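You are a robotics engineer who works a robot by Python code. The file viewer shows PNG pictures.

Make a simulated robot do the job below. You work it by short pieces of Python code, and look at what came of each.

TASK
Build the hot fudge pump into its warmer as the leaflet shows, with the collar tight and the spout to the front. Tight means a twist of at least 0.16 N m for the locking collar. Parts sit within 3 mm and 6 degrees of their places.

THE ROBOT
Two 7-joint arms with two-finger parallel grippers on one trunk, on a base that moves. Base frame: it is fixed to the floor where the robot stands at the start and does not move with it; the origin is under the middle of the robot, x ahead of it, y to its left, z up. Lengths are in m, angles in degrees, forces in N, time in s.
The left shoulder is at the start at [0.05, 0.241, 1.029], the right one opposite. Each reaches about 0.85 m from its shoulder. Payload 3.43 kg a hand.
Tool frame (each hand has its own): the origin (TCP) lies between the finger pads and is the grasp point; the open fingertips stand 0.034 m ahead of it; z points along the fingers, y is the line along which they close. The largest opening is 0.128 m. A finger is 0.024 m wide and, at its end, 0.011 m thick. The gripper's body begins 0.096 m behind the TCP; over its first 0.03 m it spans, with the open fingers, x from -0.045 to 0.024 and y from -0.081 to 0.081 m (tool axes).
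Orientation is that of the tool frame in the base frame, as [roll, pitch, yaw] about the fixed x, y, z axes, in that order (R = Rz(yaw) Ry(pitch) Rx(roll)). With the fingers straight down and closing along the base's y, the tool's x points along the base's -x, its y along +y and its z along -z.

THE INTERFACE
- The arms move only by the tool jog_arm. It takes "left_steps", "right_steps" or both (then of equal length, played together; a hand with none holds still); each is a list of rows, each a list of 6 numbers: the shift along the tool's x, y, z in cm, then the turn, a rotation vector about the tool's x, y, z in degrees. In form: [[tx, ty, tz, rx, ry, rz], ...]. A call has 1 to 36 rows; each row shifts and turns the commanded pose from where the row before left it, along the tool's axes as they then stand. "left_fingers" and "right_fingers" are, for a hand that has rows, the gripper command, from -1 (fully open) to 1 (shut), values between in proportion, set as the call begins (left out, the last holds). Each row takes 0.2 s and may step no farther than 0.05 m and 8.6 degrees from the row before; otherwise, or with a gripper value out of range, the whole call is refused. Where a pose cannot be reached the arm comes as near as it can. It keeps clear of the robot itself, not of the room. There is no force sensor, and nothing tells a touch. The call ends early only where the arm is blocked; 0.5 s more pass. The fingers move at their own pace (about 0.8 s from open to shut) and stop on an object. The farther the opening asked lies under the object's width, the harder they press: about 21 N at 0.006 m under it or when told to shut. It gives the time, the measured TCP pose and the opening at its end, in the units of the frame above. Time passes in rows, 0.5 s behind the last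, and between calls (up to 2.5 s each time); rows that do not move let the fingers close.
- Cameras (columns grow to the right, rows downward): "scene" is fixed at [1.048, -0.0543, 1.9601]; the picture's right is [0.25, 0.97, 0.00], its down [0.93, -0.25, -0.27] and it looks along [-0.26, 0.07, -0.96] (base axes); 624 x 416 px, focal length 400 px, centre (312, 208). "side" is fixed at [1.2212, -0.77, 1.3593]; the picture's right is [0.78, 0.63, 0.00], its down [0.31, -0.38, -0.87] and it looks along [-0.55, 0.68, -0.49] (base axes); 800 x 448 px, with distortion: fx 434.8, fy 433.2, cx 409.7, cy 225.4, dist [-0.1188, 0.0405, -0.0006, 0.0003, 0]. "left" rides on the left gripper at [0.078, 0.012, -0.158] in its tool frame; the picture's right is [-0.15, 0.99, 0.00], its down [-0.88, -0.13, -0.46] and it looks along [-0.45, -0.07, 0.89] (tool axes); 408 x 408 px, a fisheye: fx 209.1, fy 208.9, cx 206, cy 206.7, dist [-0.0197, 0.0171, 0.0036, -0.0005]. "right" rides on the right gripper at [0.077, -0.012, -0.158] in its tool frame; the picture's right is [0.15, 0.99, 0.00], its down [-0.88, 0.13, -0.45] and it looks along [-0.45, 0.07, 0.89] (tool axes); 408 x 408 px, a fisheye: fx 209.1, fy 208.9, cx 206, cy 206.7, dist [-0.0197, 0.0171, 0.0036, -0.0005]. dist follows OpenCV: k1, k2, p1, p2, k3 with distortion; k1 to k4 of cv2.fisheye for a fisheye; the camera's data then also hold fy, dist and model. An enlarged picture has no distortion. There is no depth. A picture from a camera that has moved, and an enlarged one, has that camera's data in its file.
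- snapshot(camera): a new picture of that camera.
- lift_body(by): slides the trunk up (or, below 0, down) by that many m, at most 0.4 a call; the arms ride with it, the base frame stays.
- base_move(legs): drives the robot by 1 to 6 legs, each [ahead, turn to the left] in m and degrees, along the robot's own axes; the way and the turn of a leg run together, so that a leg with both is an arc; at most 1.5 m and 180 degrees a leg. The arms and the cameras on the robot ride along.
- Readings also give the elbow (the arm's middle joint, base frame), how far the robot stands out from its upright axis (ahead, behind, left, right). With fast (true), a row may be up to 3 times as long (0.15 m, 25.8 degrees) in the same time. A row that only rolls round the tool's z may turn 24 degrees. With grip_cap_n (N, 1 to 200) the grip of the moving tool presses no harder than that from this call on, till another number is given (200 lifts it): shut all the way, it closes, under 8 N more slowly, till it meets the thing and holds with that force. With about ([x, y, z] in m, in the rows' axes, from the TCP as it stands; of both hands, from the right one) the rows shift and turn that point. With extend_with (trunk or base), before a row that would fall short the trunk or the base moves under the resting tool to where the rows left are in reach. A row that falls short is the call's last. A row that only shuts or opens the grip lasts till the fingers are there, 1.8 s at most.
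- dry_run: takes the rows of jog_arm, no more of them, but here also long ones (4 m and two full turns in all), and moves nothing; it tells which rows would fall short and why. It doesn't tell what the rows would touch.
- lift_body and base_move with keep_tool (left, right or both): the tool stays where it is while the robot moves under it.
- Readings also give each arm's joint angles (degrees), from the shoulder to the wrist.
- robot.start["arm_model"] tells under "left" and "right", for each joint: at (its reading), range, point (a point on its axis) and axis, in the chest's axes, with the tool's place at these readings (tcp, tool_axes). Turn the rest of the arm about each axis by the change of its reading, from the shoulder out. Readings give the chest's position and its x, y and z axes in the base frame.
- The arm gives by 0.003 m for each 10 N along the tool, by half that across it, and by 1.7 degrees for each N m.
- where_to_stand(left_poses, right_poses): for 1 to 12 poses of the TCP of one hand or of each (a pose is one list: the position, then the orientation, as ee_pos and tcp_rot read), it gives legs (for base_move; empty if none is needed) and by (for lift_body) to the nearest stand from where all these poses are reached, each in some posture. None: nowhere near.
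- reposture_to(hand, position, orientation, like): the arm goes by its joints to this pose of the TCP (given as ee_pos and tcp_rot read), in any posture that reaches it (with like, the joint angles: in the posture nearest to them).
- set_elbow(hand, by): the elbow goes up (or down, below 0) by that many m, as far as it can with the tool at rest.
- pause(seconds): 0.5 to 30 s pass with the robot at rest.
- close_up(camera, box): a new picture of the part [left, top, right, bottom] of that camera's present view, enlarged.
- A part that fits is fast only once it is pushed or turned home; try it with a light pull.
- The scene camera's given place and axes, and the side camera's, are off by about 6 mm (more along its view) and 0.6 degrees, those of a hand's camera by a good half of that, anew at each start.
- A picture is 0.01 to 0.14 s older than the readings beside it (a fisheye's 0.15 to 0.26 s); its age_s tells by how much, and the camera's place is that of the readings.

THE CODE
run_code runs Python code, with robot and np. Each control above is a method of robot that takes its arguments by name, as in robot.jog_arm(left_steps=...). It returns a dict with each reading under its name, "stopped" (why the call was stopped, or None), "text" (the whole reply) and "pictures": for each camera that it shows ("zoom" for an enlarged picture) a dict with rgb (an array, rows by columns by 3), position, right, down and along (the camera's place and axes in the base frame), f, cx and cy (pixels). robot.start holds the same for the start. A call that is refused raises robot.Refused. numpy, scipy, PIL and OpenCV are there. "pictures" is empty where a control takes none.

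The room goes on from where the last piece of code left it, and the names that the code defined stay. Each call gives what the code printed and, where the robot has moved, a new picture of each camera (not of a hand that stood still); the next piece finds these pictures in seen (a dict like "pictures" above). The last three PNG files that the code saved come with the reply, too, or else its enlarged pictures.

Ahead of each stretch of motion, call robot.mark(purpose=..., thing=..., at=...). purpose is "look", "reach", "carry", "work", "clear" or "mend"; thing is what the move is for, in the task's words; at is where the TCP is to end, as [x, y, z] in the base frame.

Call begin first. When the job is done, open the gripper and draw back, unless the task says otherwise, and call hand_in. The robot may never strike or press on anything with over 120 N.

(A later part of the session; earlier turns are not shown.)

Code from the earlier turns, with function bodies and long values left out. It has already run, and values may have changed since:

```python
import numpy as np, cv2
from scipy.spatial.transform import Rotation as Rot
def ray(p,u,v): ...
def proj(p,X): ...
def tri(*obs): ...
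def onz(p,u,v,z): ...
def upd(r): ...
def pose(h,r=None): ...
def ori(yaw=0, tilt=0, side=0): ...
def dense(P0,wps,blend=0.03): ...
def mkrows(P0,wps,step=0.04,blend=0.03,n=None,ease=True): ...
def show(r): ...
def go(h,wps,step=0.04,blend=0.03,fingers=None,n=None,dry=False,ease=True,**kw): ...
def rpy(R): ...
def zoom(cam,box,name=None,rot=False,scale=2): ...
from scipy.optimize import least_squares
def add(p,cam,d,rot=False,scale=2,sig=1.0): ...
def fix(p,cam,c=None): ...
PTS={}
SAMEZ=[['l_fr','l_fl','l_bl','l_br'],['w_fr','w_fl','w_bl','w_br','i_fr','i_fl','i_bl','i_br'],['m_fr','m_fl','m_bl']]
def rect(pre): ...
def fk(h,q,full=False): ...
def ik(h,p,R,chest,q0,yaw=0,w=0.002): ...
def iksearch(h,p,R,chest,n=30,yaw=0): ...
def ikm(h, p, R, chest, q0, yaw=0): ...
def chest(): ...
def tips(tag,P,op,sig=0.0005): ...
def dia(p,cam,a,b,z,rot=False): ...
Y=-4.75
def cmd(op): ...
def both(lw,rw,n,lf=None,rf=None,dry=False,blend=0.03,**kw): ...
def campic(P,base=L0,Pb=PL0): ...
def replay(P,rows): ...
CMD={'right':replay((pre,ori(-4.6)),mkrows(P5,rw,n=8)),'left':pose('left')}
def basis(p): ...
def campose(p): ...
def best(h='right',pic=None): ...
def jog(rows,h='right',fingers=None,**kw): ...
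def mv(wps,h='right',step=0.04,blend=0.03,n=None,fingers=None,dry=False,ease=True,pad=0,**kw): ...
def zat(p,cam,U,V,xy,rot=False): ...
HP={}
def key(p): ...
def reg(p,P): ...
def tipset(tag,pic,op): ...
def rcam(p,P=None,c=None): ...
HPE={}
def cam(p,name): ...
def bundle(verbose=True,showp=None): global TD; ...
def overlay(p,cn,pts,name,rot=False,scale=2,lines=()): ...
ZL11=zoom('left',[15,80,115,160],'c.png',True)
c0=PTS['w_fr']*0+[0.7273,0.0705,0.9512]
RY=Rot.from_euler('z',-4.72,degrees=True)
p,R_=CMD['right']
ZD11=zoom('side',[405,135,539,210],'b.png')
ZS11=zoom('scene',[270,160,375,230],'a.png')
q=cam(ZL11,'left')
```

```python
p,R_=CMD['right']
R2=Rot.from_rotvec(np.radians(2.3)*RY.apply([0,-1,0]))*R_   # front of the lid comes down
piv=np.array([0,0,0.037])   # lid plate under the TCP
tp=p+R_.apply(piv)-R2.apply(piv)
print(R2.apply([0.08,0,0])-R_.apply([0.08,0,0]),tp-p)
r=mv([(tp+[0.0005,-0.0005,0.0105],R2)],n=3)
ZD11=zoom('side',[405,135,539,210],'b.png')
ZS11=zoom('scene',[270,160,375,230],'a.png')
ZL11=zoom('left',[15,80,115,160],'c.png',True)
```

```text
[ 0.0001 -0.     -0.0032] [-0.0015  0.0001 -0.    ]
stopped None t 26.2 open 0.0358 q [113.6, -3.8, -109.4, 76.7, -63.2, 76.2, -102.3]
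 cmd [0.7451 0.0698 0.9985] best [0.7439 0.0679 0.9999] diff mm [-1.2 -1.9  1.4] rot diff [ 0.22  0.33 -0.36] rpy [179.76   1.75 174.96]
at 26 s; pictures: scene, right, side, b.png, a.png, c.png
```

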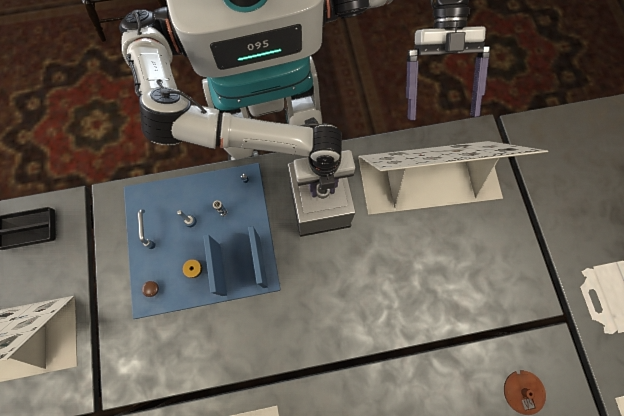

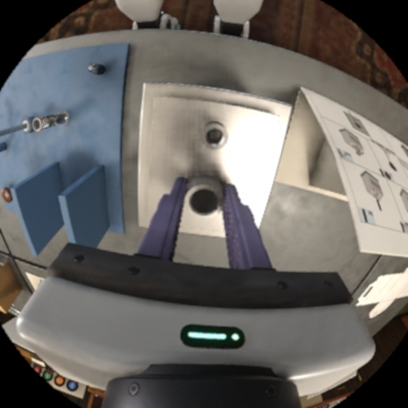

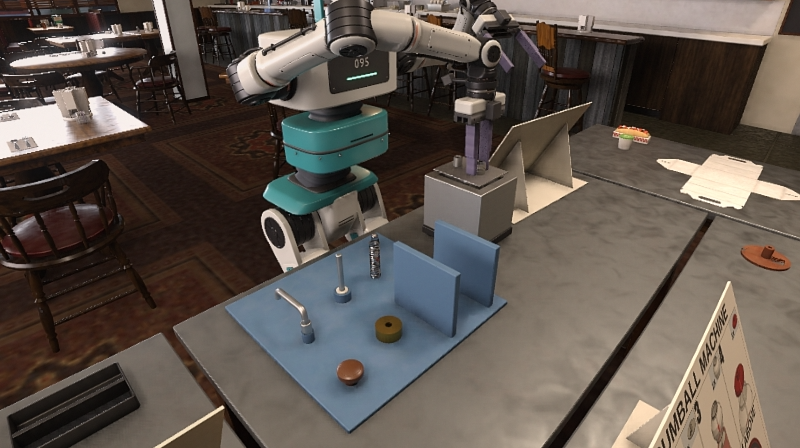

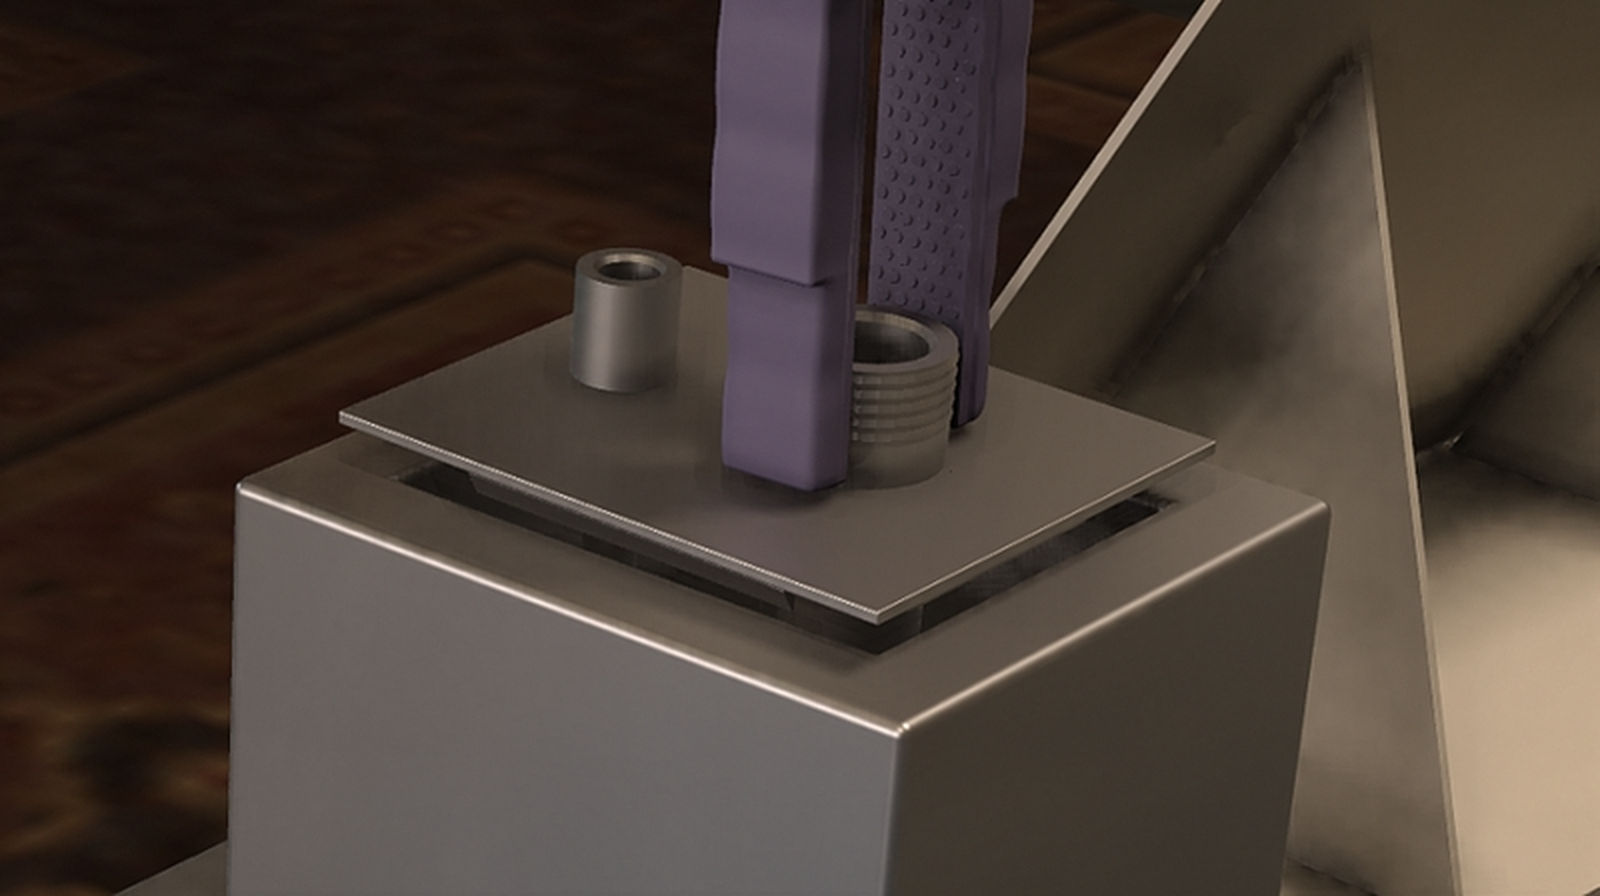

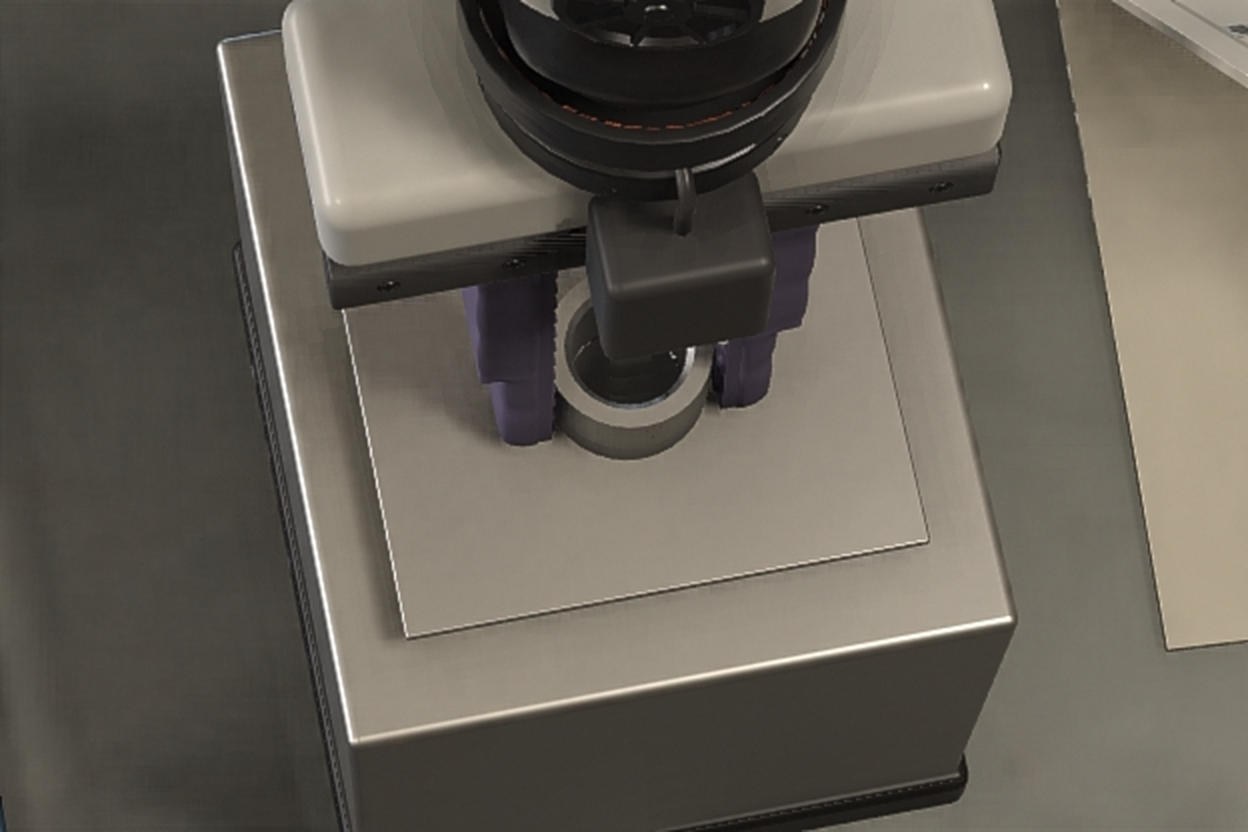

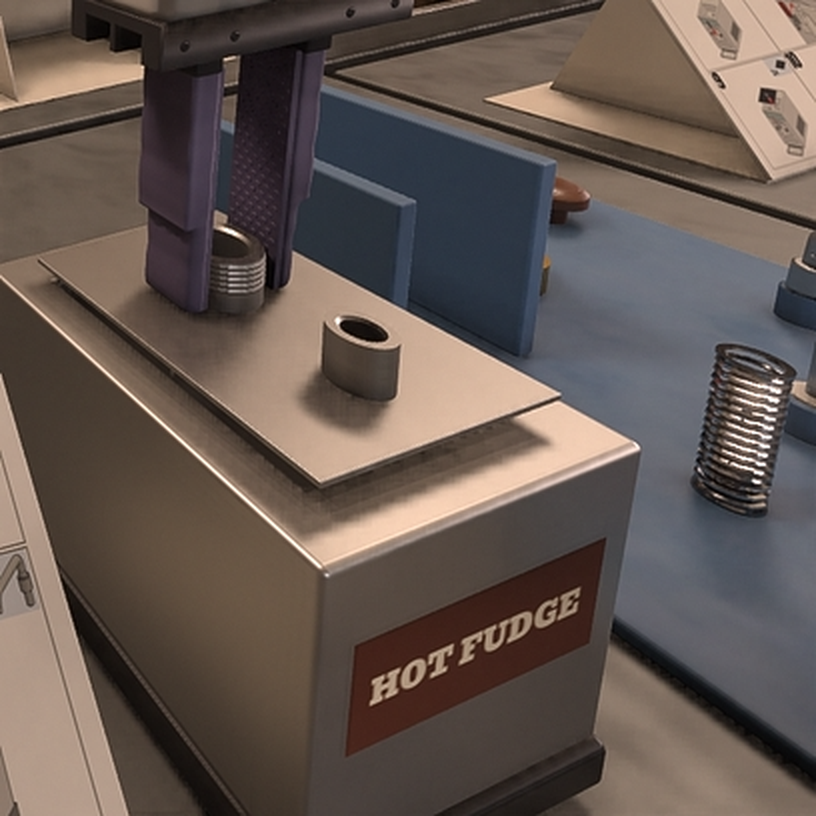

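```python
def fitrigid(model,obs,p0,R0):
    # obs: (pic,cam,name,U,V,rot)
    cs=[cam(o[0],o[1]) for o in obs]
    def uv(o):
        H,W=o[0]['rgb'].shape[:2];return np.array([W-o[3]/2,H-o[4]/2]) if o[5] else np.array([o[3]/2,o[4]/2])
    def f(x):
        R=Rot.from_rotvec(x[3:])*R0
        return np.concatenate([proj(c,p0+x[:3]+R.apply(model[o[2]]))[0]-uv(o) for c,o in zip(cs,obs)])
    s=least_squares(f,np.zeros(6),x_scale=.001)
    print('res',np.round(s.fun,1));return p0+s.x[:3],Rot.from_rotvec(s.x[3:])*R0
LID={'fr':[-.0678,-.0579,0],'fl':[-.0678,.0579,0],'bl':[.0678,.0579,0],'br':[.0678,-.0579,0],'sock':[-.04,0,.0235],'neck':[.02,0,.0255]}
ob=[(ZD11,'side',k,*v,False) for k,v in{'fr':(340,411),'br':(876,612),'bl':(1215,442),'fl':(686,265),'sock':(628,265)}.items()]+\
[(ZS11,'scene',k,*v,False) for k,v in{'br':(407,637),'bl':(929,541)}.items()]+\
[(ZL11,'left',k,*v,True) for k,v in{'fl':(322,484),'fr':(562,396),'bl':(38,258),'sock':(362,328)}.items()]
c,Rl=fitrigid(LID,ob,c0,RY);print(c,(c-c0)*1000,rpy(Rl))
```

```text
res [-1.6  0.3 -0.6  0.4 -0.6  0.1  0.1  0.7 -0.2  0.9 -0.  -1.4  1.  -1.5
  1.4  1.2  1.1  1.8  0.6  0.1  0.9  0.5]
[0.7243 0.0707 0.9627] [-3.0075  0.1776 11.468 ] [0.2383322559221276, 0.7927793902421494, -4.876411056675541]
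at 26 s; pictures: none, as the robot has not moved
```

```python
p,R_=CMD['right']
r=mv([(p+[0.0033,-0.0003,-0.003],R_)],n=2)
ZD11=zoom('side',[405,135,539,210],'b.png')
ZS11=zoom('scene',[270,160,375,230],'a.png')
```

```text
stopped None t 26.9 open 0.0358 q [113.1, -4.1, -109.7, 76.1, -63.5, 75.9, -102.6]
 cmd [0.7484 0.0695 0.9955] best [0.7456 0.0693 0.9953] diff mm [-2.9 -0.2 -0.1] rot diff [ 0.24  0.36 -0.32] rpy [179.74   1.72 175.  ]
at 27 s; pictures: scene, right, side, b.png, a.png
```

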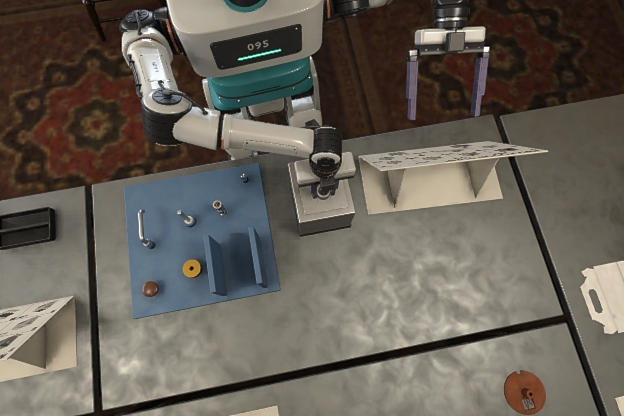

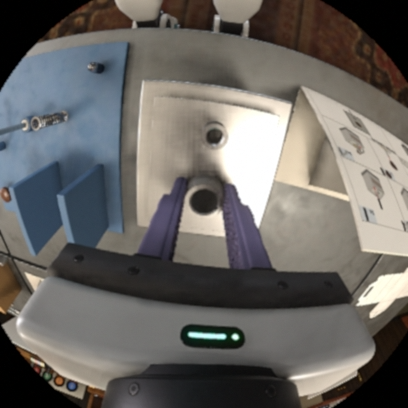

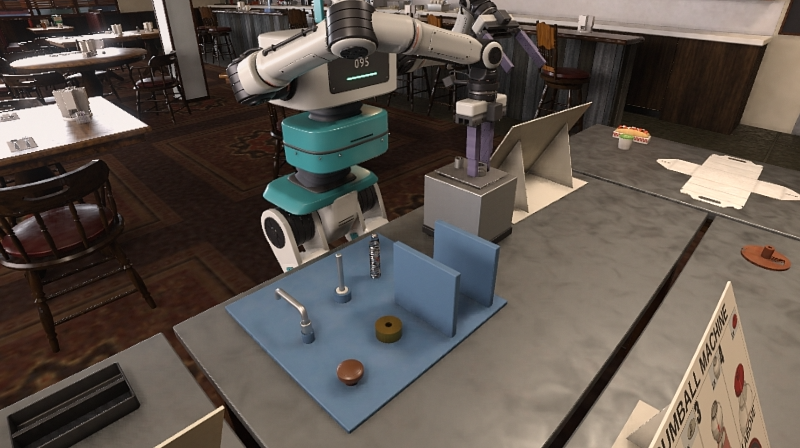

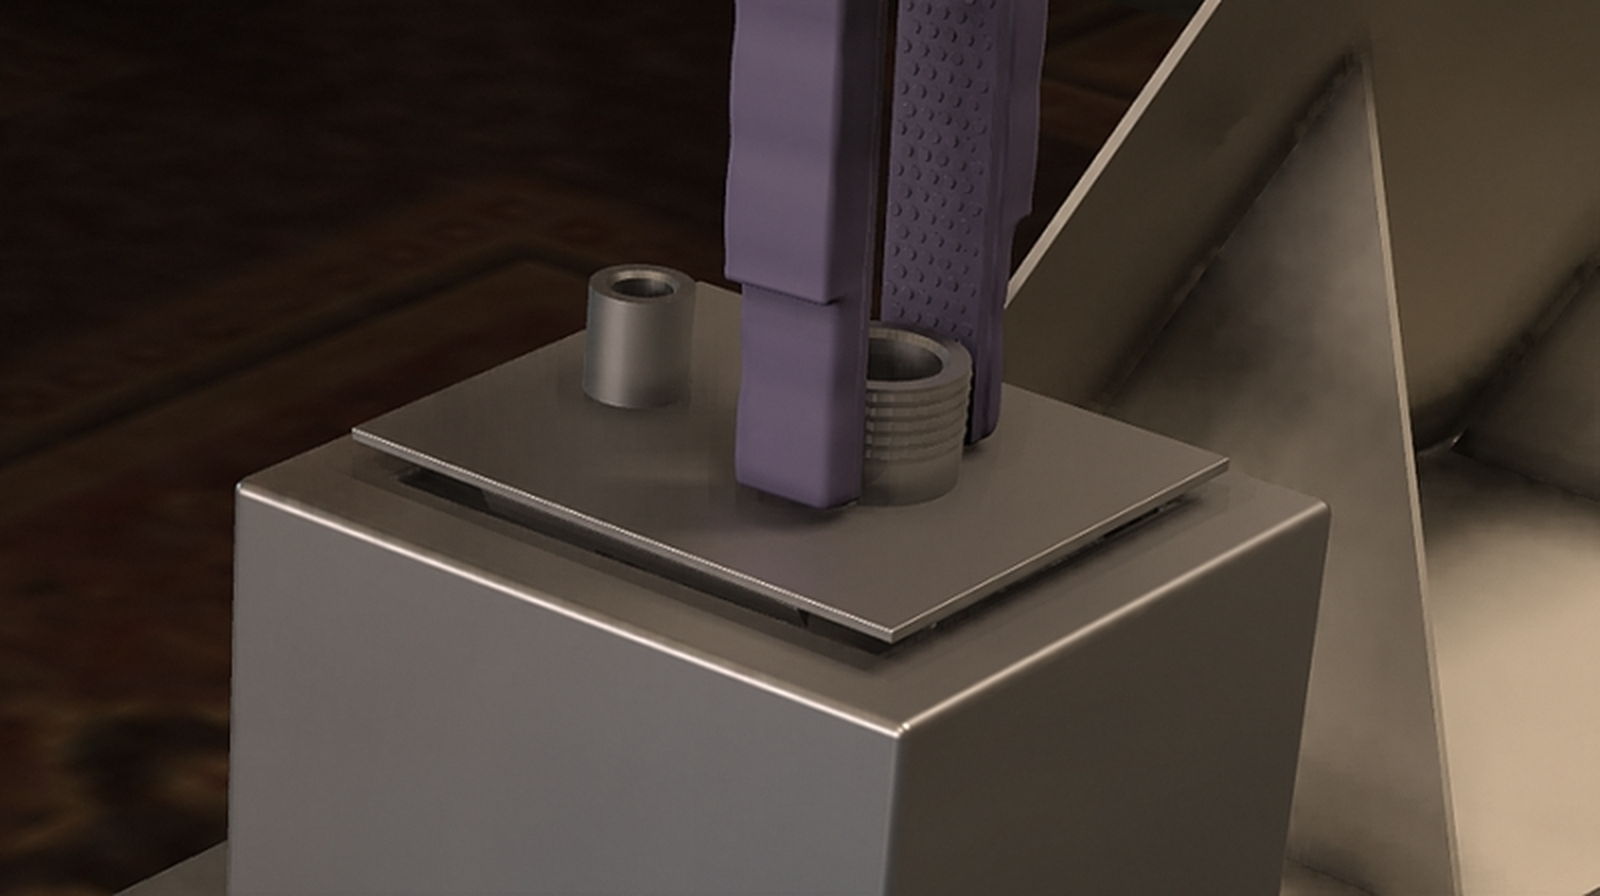

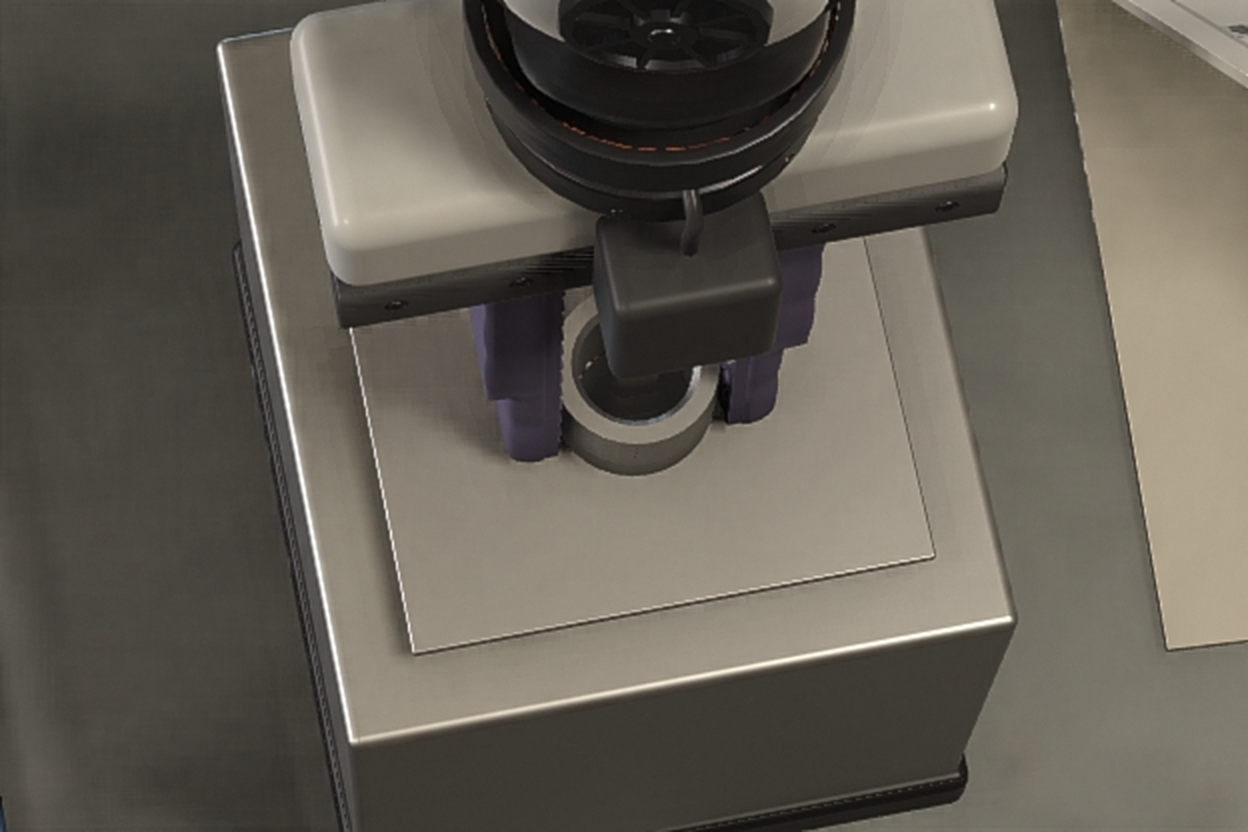

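```python
for k,(a,b) in {'br':((890,632),(414,654)),'bl':((1229,459),(935,556))}.items():
    print(k,tri((cam(ZD11,'side'),a[0]/2,a[1]/2),(cam(ZS11,'scene'),b[0]/2,b[1]/2)))
ob=[(ZD11,'side',k,*v,False) for k,v in{'fr':(353,429),'br':(890,632),'bl':(1229,459),'fl':(699,281),'sock':(641,282)}.items()]+\
[(ZS11,'scene',k,*v,False) for k,v in{'br':(414,654),'bl':(935,556)}.items()]
c,Rl=fitrigid(LID,ob,c0,RY);print(c,(c-c0)*1000,rpy(Rl))
e=c0-c
if np.abs(e[:2]).max()<0.0013:
    p,R_=CMD['right']
    robot.mark(purpose='carry',thing='pump body with lid',at=[float(x) for x in p+e])
    r=mv([(p+[e[0]*.6,e[1]*.6,e[2]-0.001],R_)],n=3)
    ZD11=zoom('side',[405,135,539,210],'b.png')
```

```text
br (array([0.7906, 0.0076, 0.9583]), [0.00022130317471915316, 0.0002213031747191554])
bl (array([0.8003, 0.1228, 0.9592]), [0.0001260470899713124, 0.00012604708997143046])
res [-0.9 -0.2  0.5  0.1 -0.2 -0.2  0.2 -0.1  0.4  0.5 -0.5 -0.3  0.5  0.1]
[0.7279 0.0709 0.9599] [0.5986 0.3981 8.6877] [0.38279823207542923, 0.9078878493876975, -4.800789784398791]
stopped None t 27.7 open 0.0358 q [113.5, -4.7, -111.3, 75.8, -62.6, 74.7, -103.1]
 cmd [0.7481 0.0693 0.9858] best [0.7457 0.0695 0.9895] diff mm [-2.4  0.2  3.7] rot diff [ 0.    0.16 -0.22] rpy [179.97   1.94 175.11]
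at 28 s; pictures: scene, right, side, b.png
```

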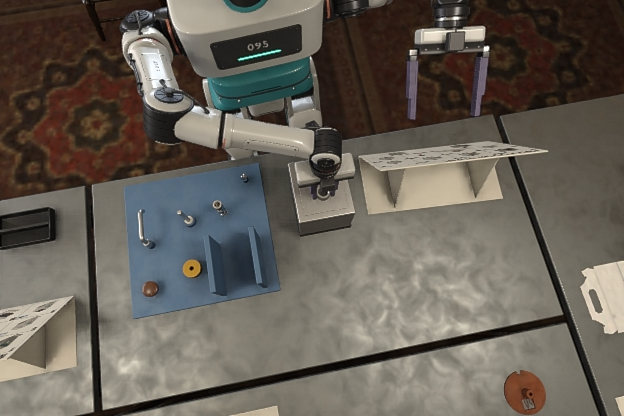

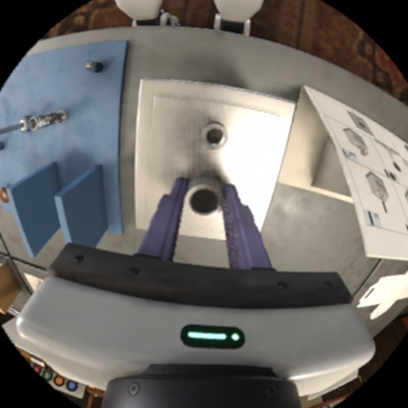

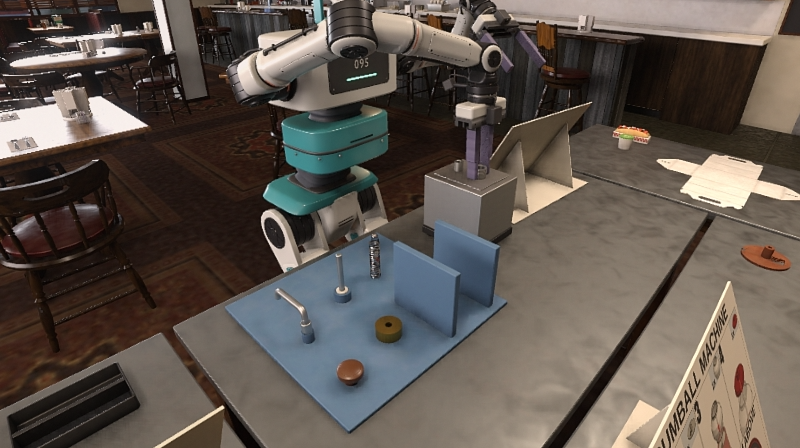

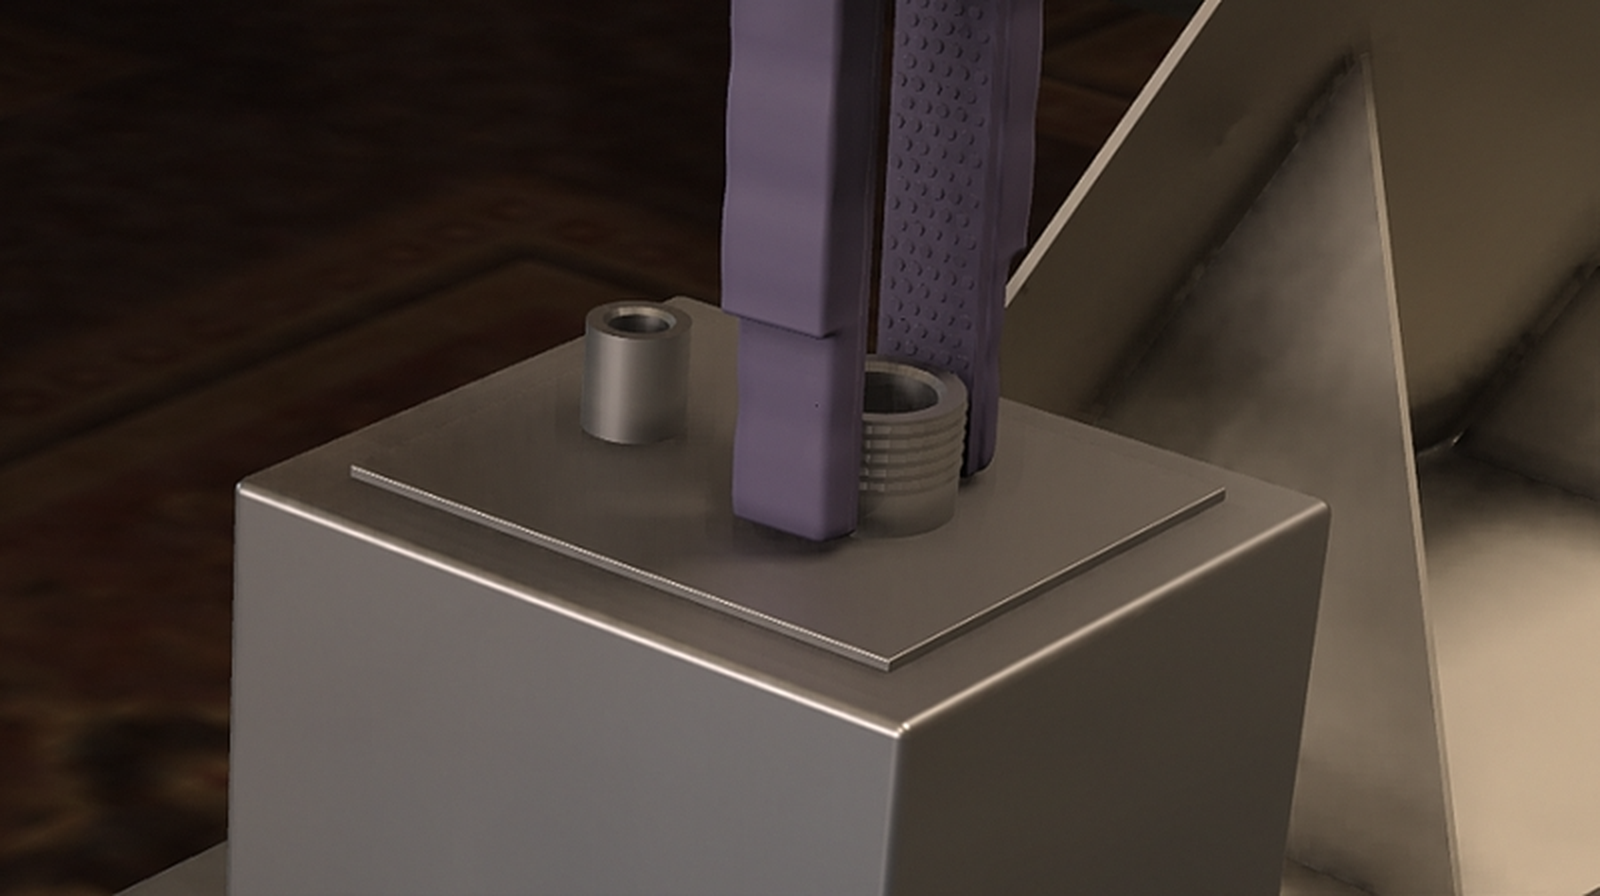

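```python
ZDb=zoom('side',[352,225,400,260],'a.png',scale=1)
ZLb=zoom('left',[0,70,50,130],'b.png',True)
ZRb=zoom('right',[70,45,120,90],'c.png',True)
print(proj(cam(seen['side'],'side'),PTS['ball']),proj(cam(robot.snapshot(camera='left')['pictures']['left'],'left'),PTS['ball']))
```

```text
[[374.5565 236.3712]] [[ 0.3277 87.2219]]
at 28 s; pictures: a.png, b.png, c.png
```

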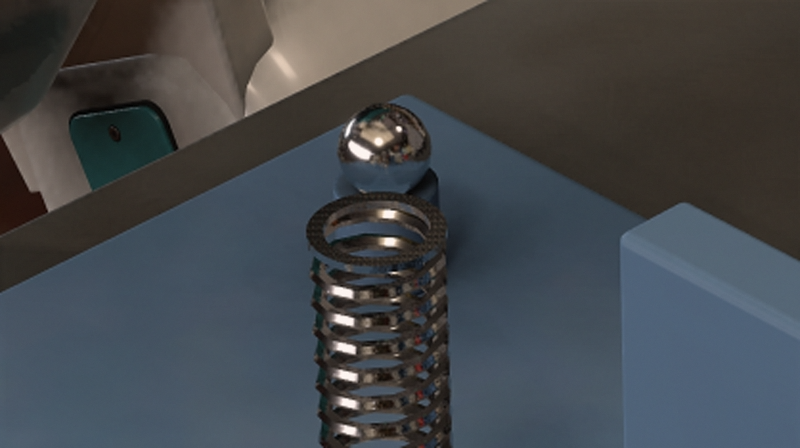

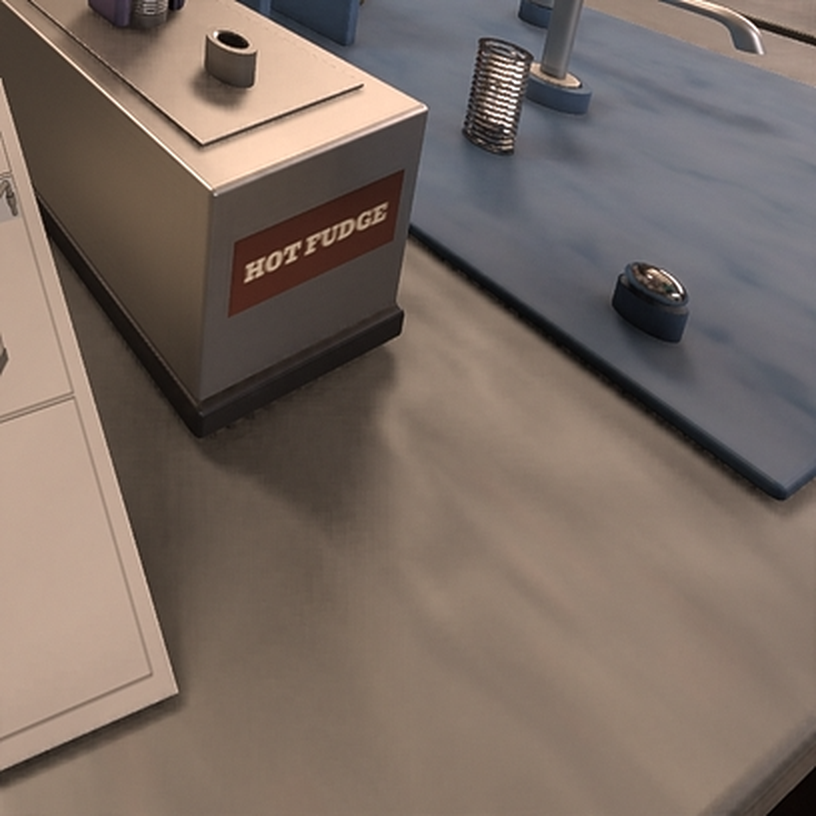

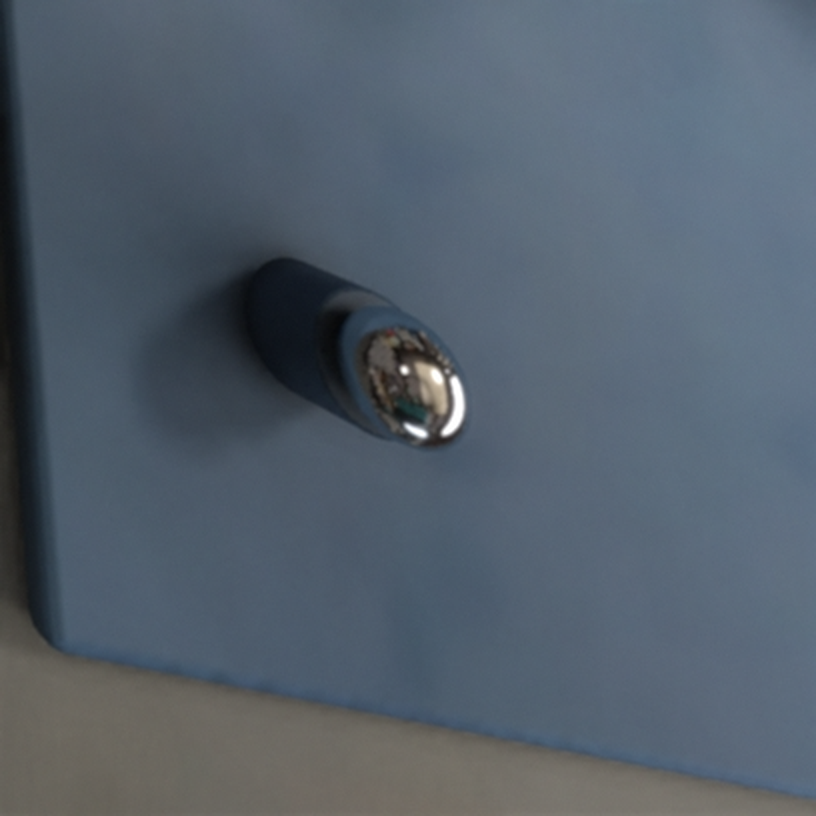

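```python
p,R_=CMD['right'];B=PTS['ball']
wp=[(p+[0,0,0.06],ori(Y)),([0.655,-0.055,1.035],ori(Y)),([B[0],B[1],0.95],ori(Y)),([B[0],B[1],0.875],ori(Y))]
if mv(wp,dry=True):
    robot.mark(purpose='clear',thing='pump body with lid',at=[float(x) for x in p+[0,0,0.06]])
    jog([[0]*6],fingers=cmd(0.052))
    robot.mark(purpose='reach',thing='ball',at=[float(B[0]),float(B[1]),0.847])
    r=mv(wp,step=0.035)
    P13=best()
    ZR13=zoom('right',[160,140,250,230],'a.png',True)
    ZD13=zoom('side',[330,195,420,255],'b.png',scale=1)
    ZS13=zoom('scene',[270,150,375,220],'c.png')
```

```text
12 every row is in reach
stopped None t 28.5 open 0.0518 q [113.3, -4.8, -111.4, 75.7, -62.7, 74.6, -103.1]
 cmd [0.7481 0.0693 0.9858] best [0.7468 0.0693 0.9872] diff mm [-1.3 -0.   1.5] rot diff [-0.06  0.1  -0.26] rpy [-179.98    2.    175.07]
stopped None t 31.7 open 0.0518 q [113.2, 28.2, -128.2, 133.0, -92.2, 57.1, -77.3]
 cmd [ 0.59   -0.1287  0.875 ] best [ 0.5913 -0.1267  0.8764] diff mm [1.3 2.  1.4] rot diff [-0.13  0.09 -0.07] rpy [-179.86   -0.08  175.18]
at 32 s; pictures: scene, right, side, a.png, b.png, c.png
```

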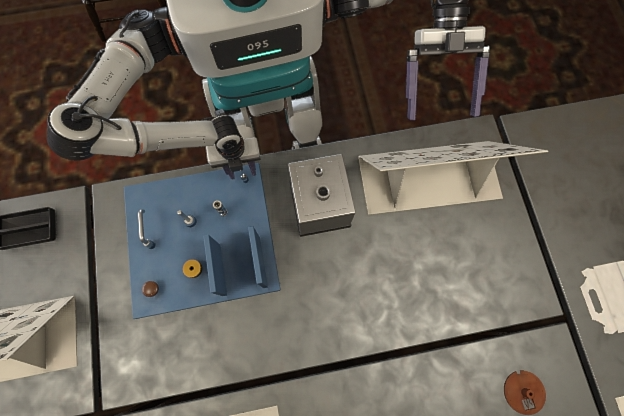

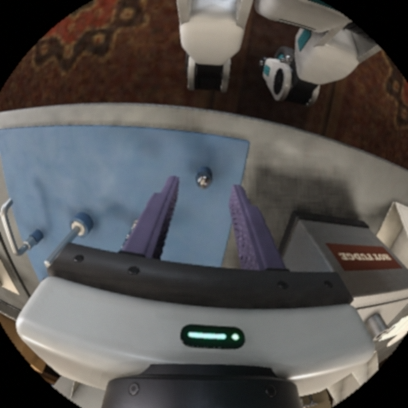

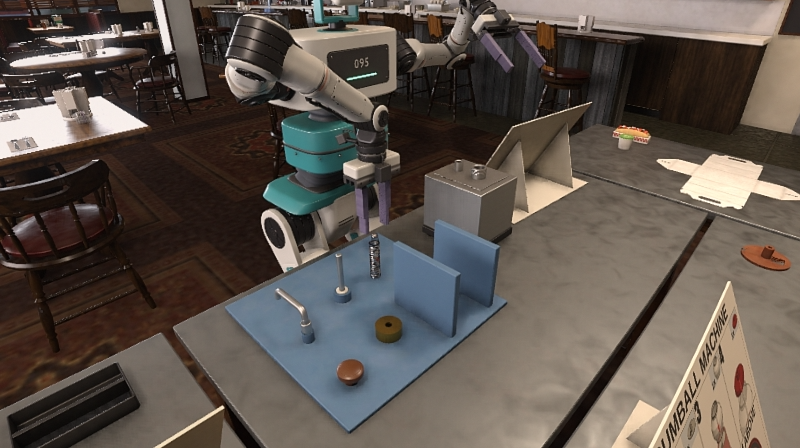

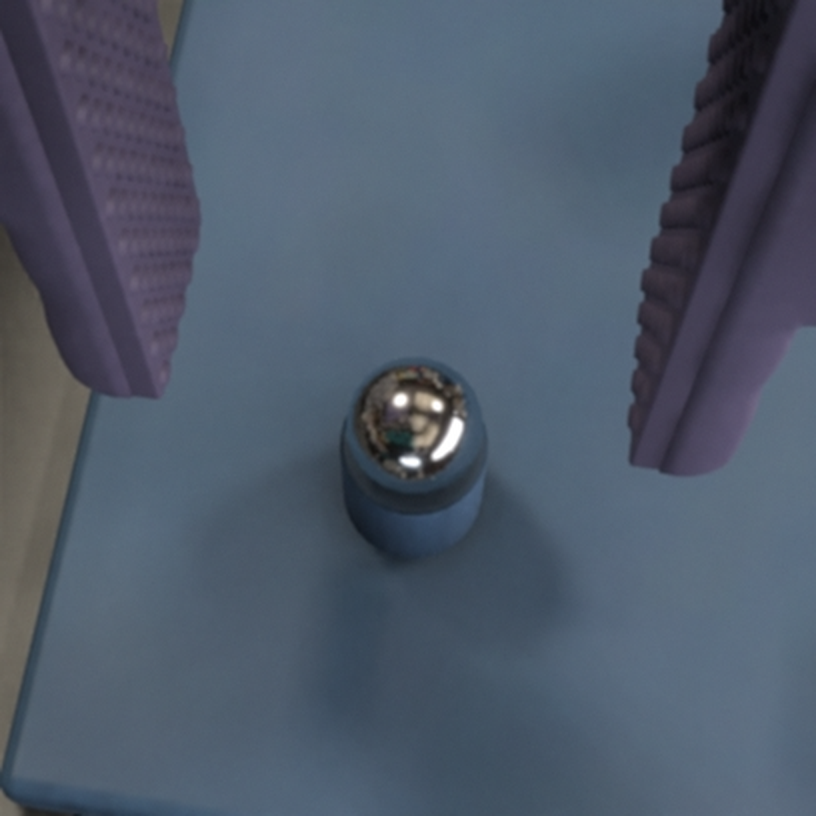

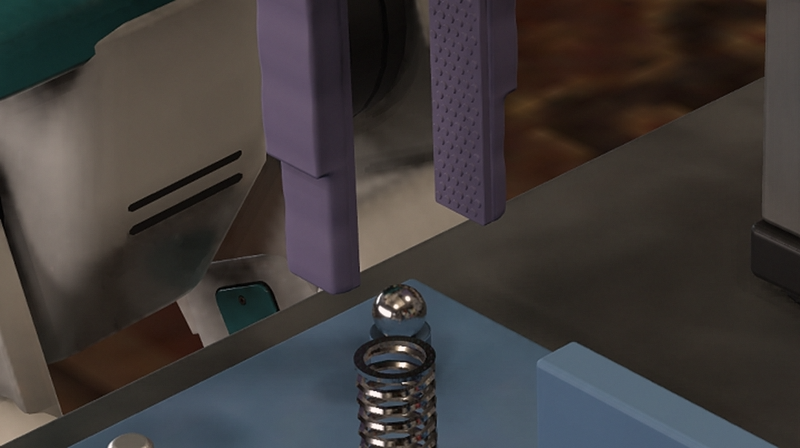

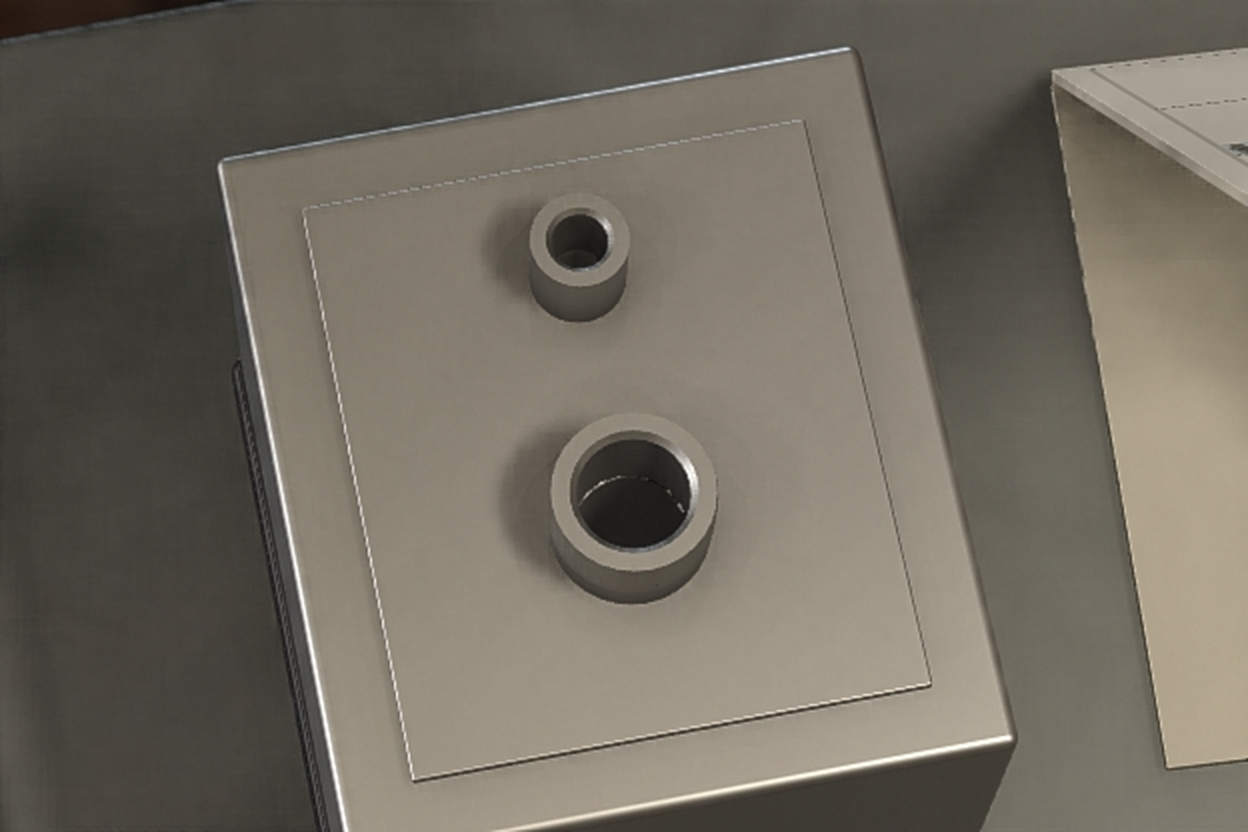

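```python
HP[key(ZR13)]=P13;tipset('t13',ZR13,0.0518)
add(ZR13,'right',{'ball':(414,425),'t13_Ln':(160,399),'t13_Rn':(630,464)},rot=True,sig=1.3)
add(ZD13,'side',{'ball':(399,310),'t13_Lf':(486,225),'t13_Ln':(436,204),'t13_Rf':(358,285)},scale=1,sig=1.5)
add(ZS13,'scene',{'neck':(634,491),'sock':(580,240),'s_br':(413,780),'s_bl':(931,684),'s_fl':(804,120),'s_fr':(304,209)})
add(ZD11,'side',{'s_br':(888,661),'s_bl':(1225,490),'s_fr':(351,467)})
ZD14=zoom('side',[430,145,510,190],'a.png')
ZL14=zoom('left',[30,90,100,150],'b.png',True)
```

```text
at 32 s; pictures: a.png, b.png
```

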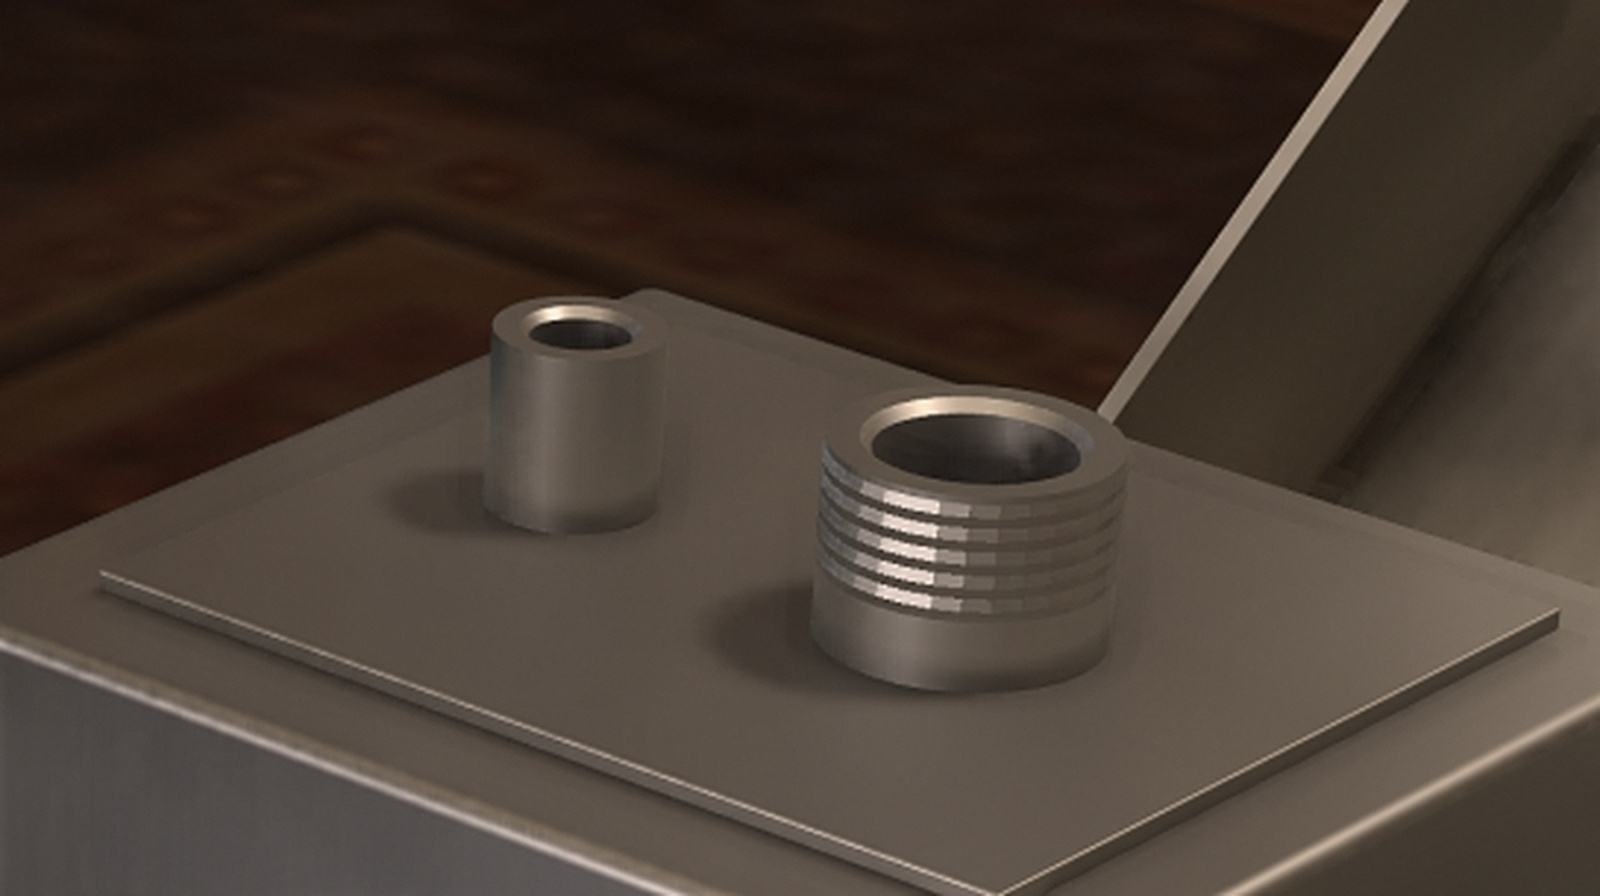

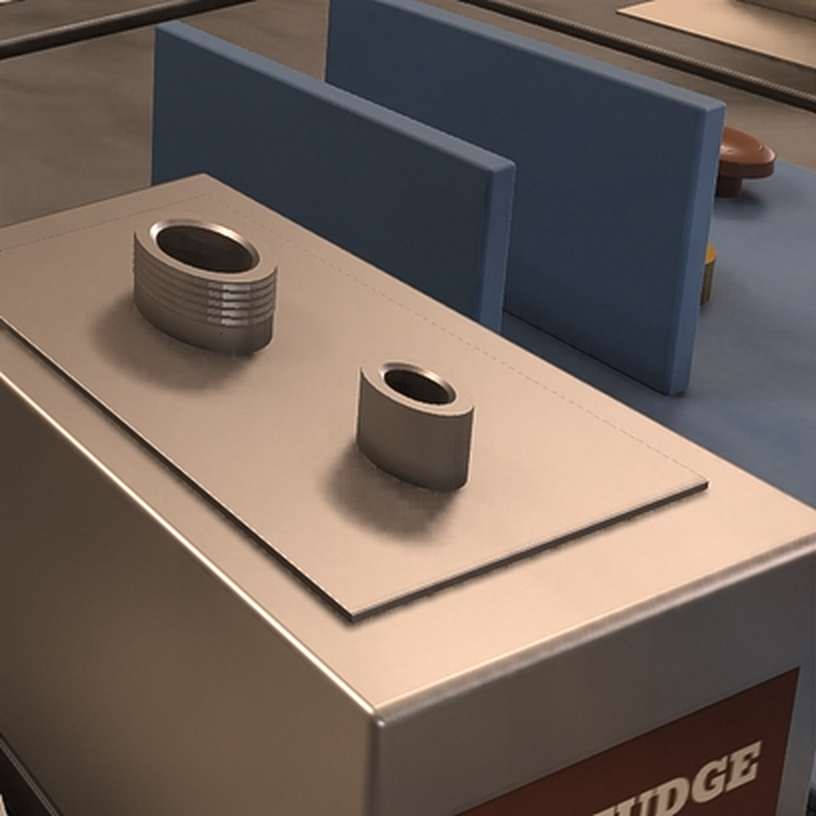

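```python
add(ZD14,'side',{'neck':(977,440),'sock':(580,328)},sig=1.5)
add(ZL14,'left',{'neck':(206,246),'sock':(417,383),'s_fl':(352,614),'s_fr':(708,482),'w_fl':(378,718)},rot=True,sig=1.3)
SAMEZ.append(['s_br','s_bl','s_fl','s_fr'])
bundle(showp=['s_','neck','sock','ball','spring','rod','collar','pist'])
for k in 'swi':rect(k)
H=HPE[key(ZR13)];print('hand',H[0],'cmd',CMD['right'][0],'ball in tool',H[1].inv().apply(PTS['ball']-H[0]))
```

```text
rms 0.47577981412692855 td [-0.0006  0.0011]
  big side i_bl [ 2.4878 -0.6382]
  big right w_fl [0.2202 2.0529]
  big left i_bl [-2.0147 -1.3508]
scene [2.095  1.5264 7.9058] [0.4978 0.6245 0.8336]
side [-1.2849  0.4211 -2.1789] [ 0.0102 -0.0668 -0.3091]
left [-4.5953 -1.9846  0.7304] [ 0.0481 -0.2651 -0.1723]
right [ 1.7327 -2.4205 -2.5057] [ 0.1529 -0.012   0.0002]
pose shifts mm [[-0.3, -0.1, -0.2], [0.2, -0.4, 0.6], [-0.8, 1.4, -0.3], [-0.0, 0.4, 0.2], [1.2, -0.2, -0.2], [-0.1, -0.5, 0.2], [-0.5, 0.1, -0.2], [-0.6, -0.2, 0.5], [0.4, -0.2, -0.3]]
ball [ 0.5899 -0.1281  0.8174] [0.6 0.6 0.7]
collar [ 0.8176 -0.3344  0.8128] [0.7 0.7 0.8]
neck [0.7482 0.0693 0.9779] [0.7 0.7 0.6]
neck0 [ 0.8653 -0.2017  0.9596] [0.5 0.5 0.5]
pist [ 0.6752 -0.316   0.8106] [0.9 0.8 1. ]
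rod [ 0.675  -0.3162  0.8963] [0.7 0.7 0.8]
s_bl [0.8006 0.1227 0.9524] [0.7 0.8 0.6]
s_br [0.7908 0.0076 0.9524] [0.6 0.7 0.6]
s_fl [0.6658 0.1342 0.9524] [0.7 0.8 0.6]
s_fr [0.6559 0.0193 0.9523] [0.6 0.7 0.6]
sock [0.6885 0.0742 0.9759] [0.7 0.7 0.6]
sock0 [ 0.8055 -0.1966  0.9576] [0.5 0.5 0.5]
spring [ 0.674  -0.2157  0.8755] [0.7 0.7 0.8]
s centre [0.7283 0.0709 0.9524] len 0.13532244328839044 0.1154321002991507 yaw -4.896419620652267 -4.884154717137851
w centre [0.7274 0.0707 0.949 ] len 0.16723139183370403 0.14820091287552487 yaw -4.735430111572963 -4.752116981844448
i centre [0.7276 0.0708 0.9492] len 0.12360868257706048 0.10331379059689935 yaw -4.846938430256812 -4.592735564568275
hand [ 0.5911 -0.1272  0.8766] cmd [ 0.59   -0.1287  0.875 ] ball in tool [ 0.0011 -0.0009  0.0591]
at 32 s; pictures: none, as the robot has not moved
```

```python
p,R_=CMD['right']
r=mv([(p+R_.apply([0.0011,-0.0011,0.0305]),R_)],n=4,fingers=cmd(0.03))
ZR15=zoom('right',[165,150,245,230],'a.png',True)
ZD15=zoom('side',[340,210,410,255],'b.png',scale=1)
```

```text
stopped None t 32.9 open 0.0297 q [106.6, 28.8, -128.5, 132.1, -99.5, 58.0, -74.8]
 cmd [ 0.5888 -0.1297  0.8445] best [ 0.5871 -0.1299  0.8452] diff mm [-1.7 -0.3  0.7] rot diff [-0.1   0.12 -0.12] rpy [-179.89   -0.11  175.13]
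at 33 s; pictures: scene, right, side, a.png, b.png
```

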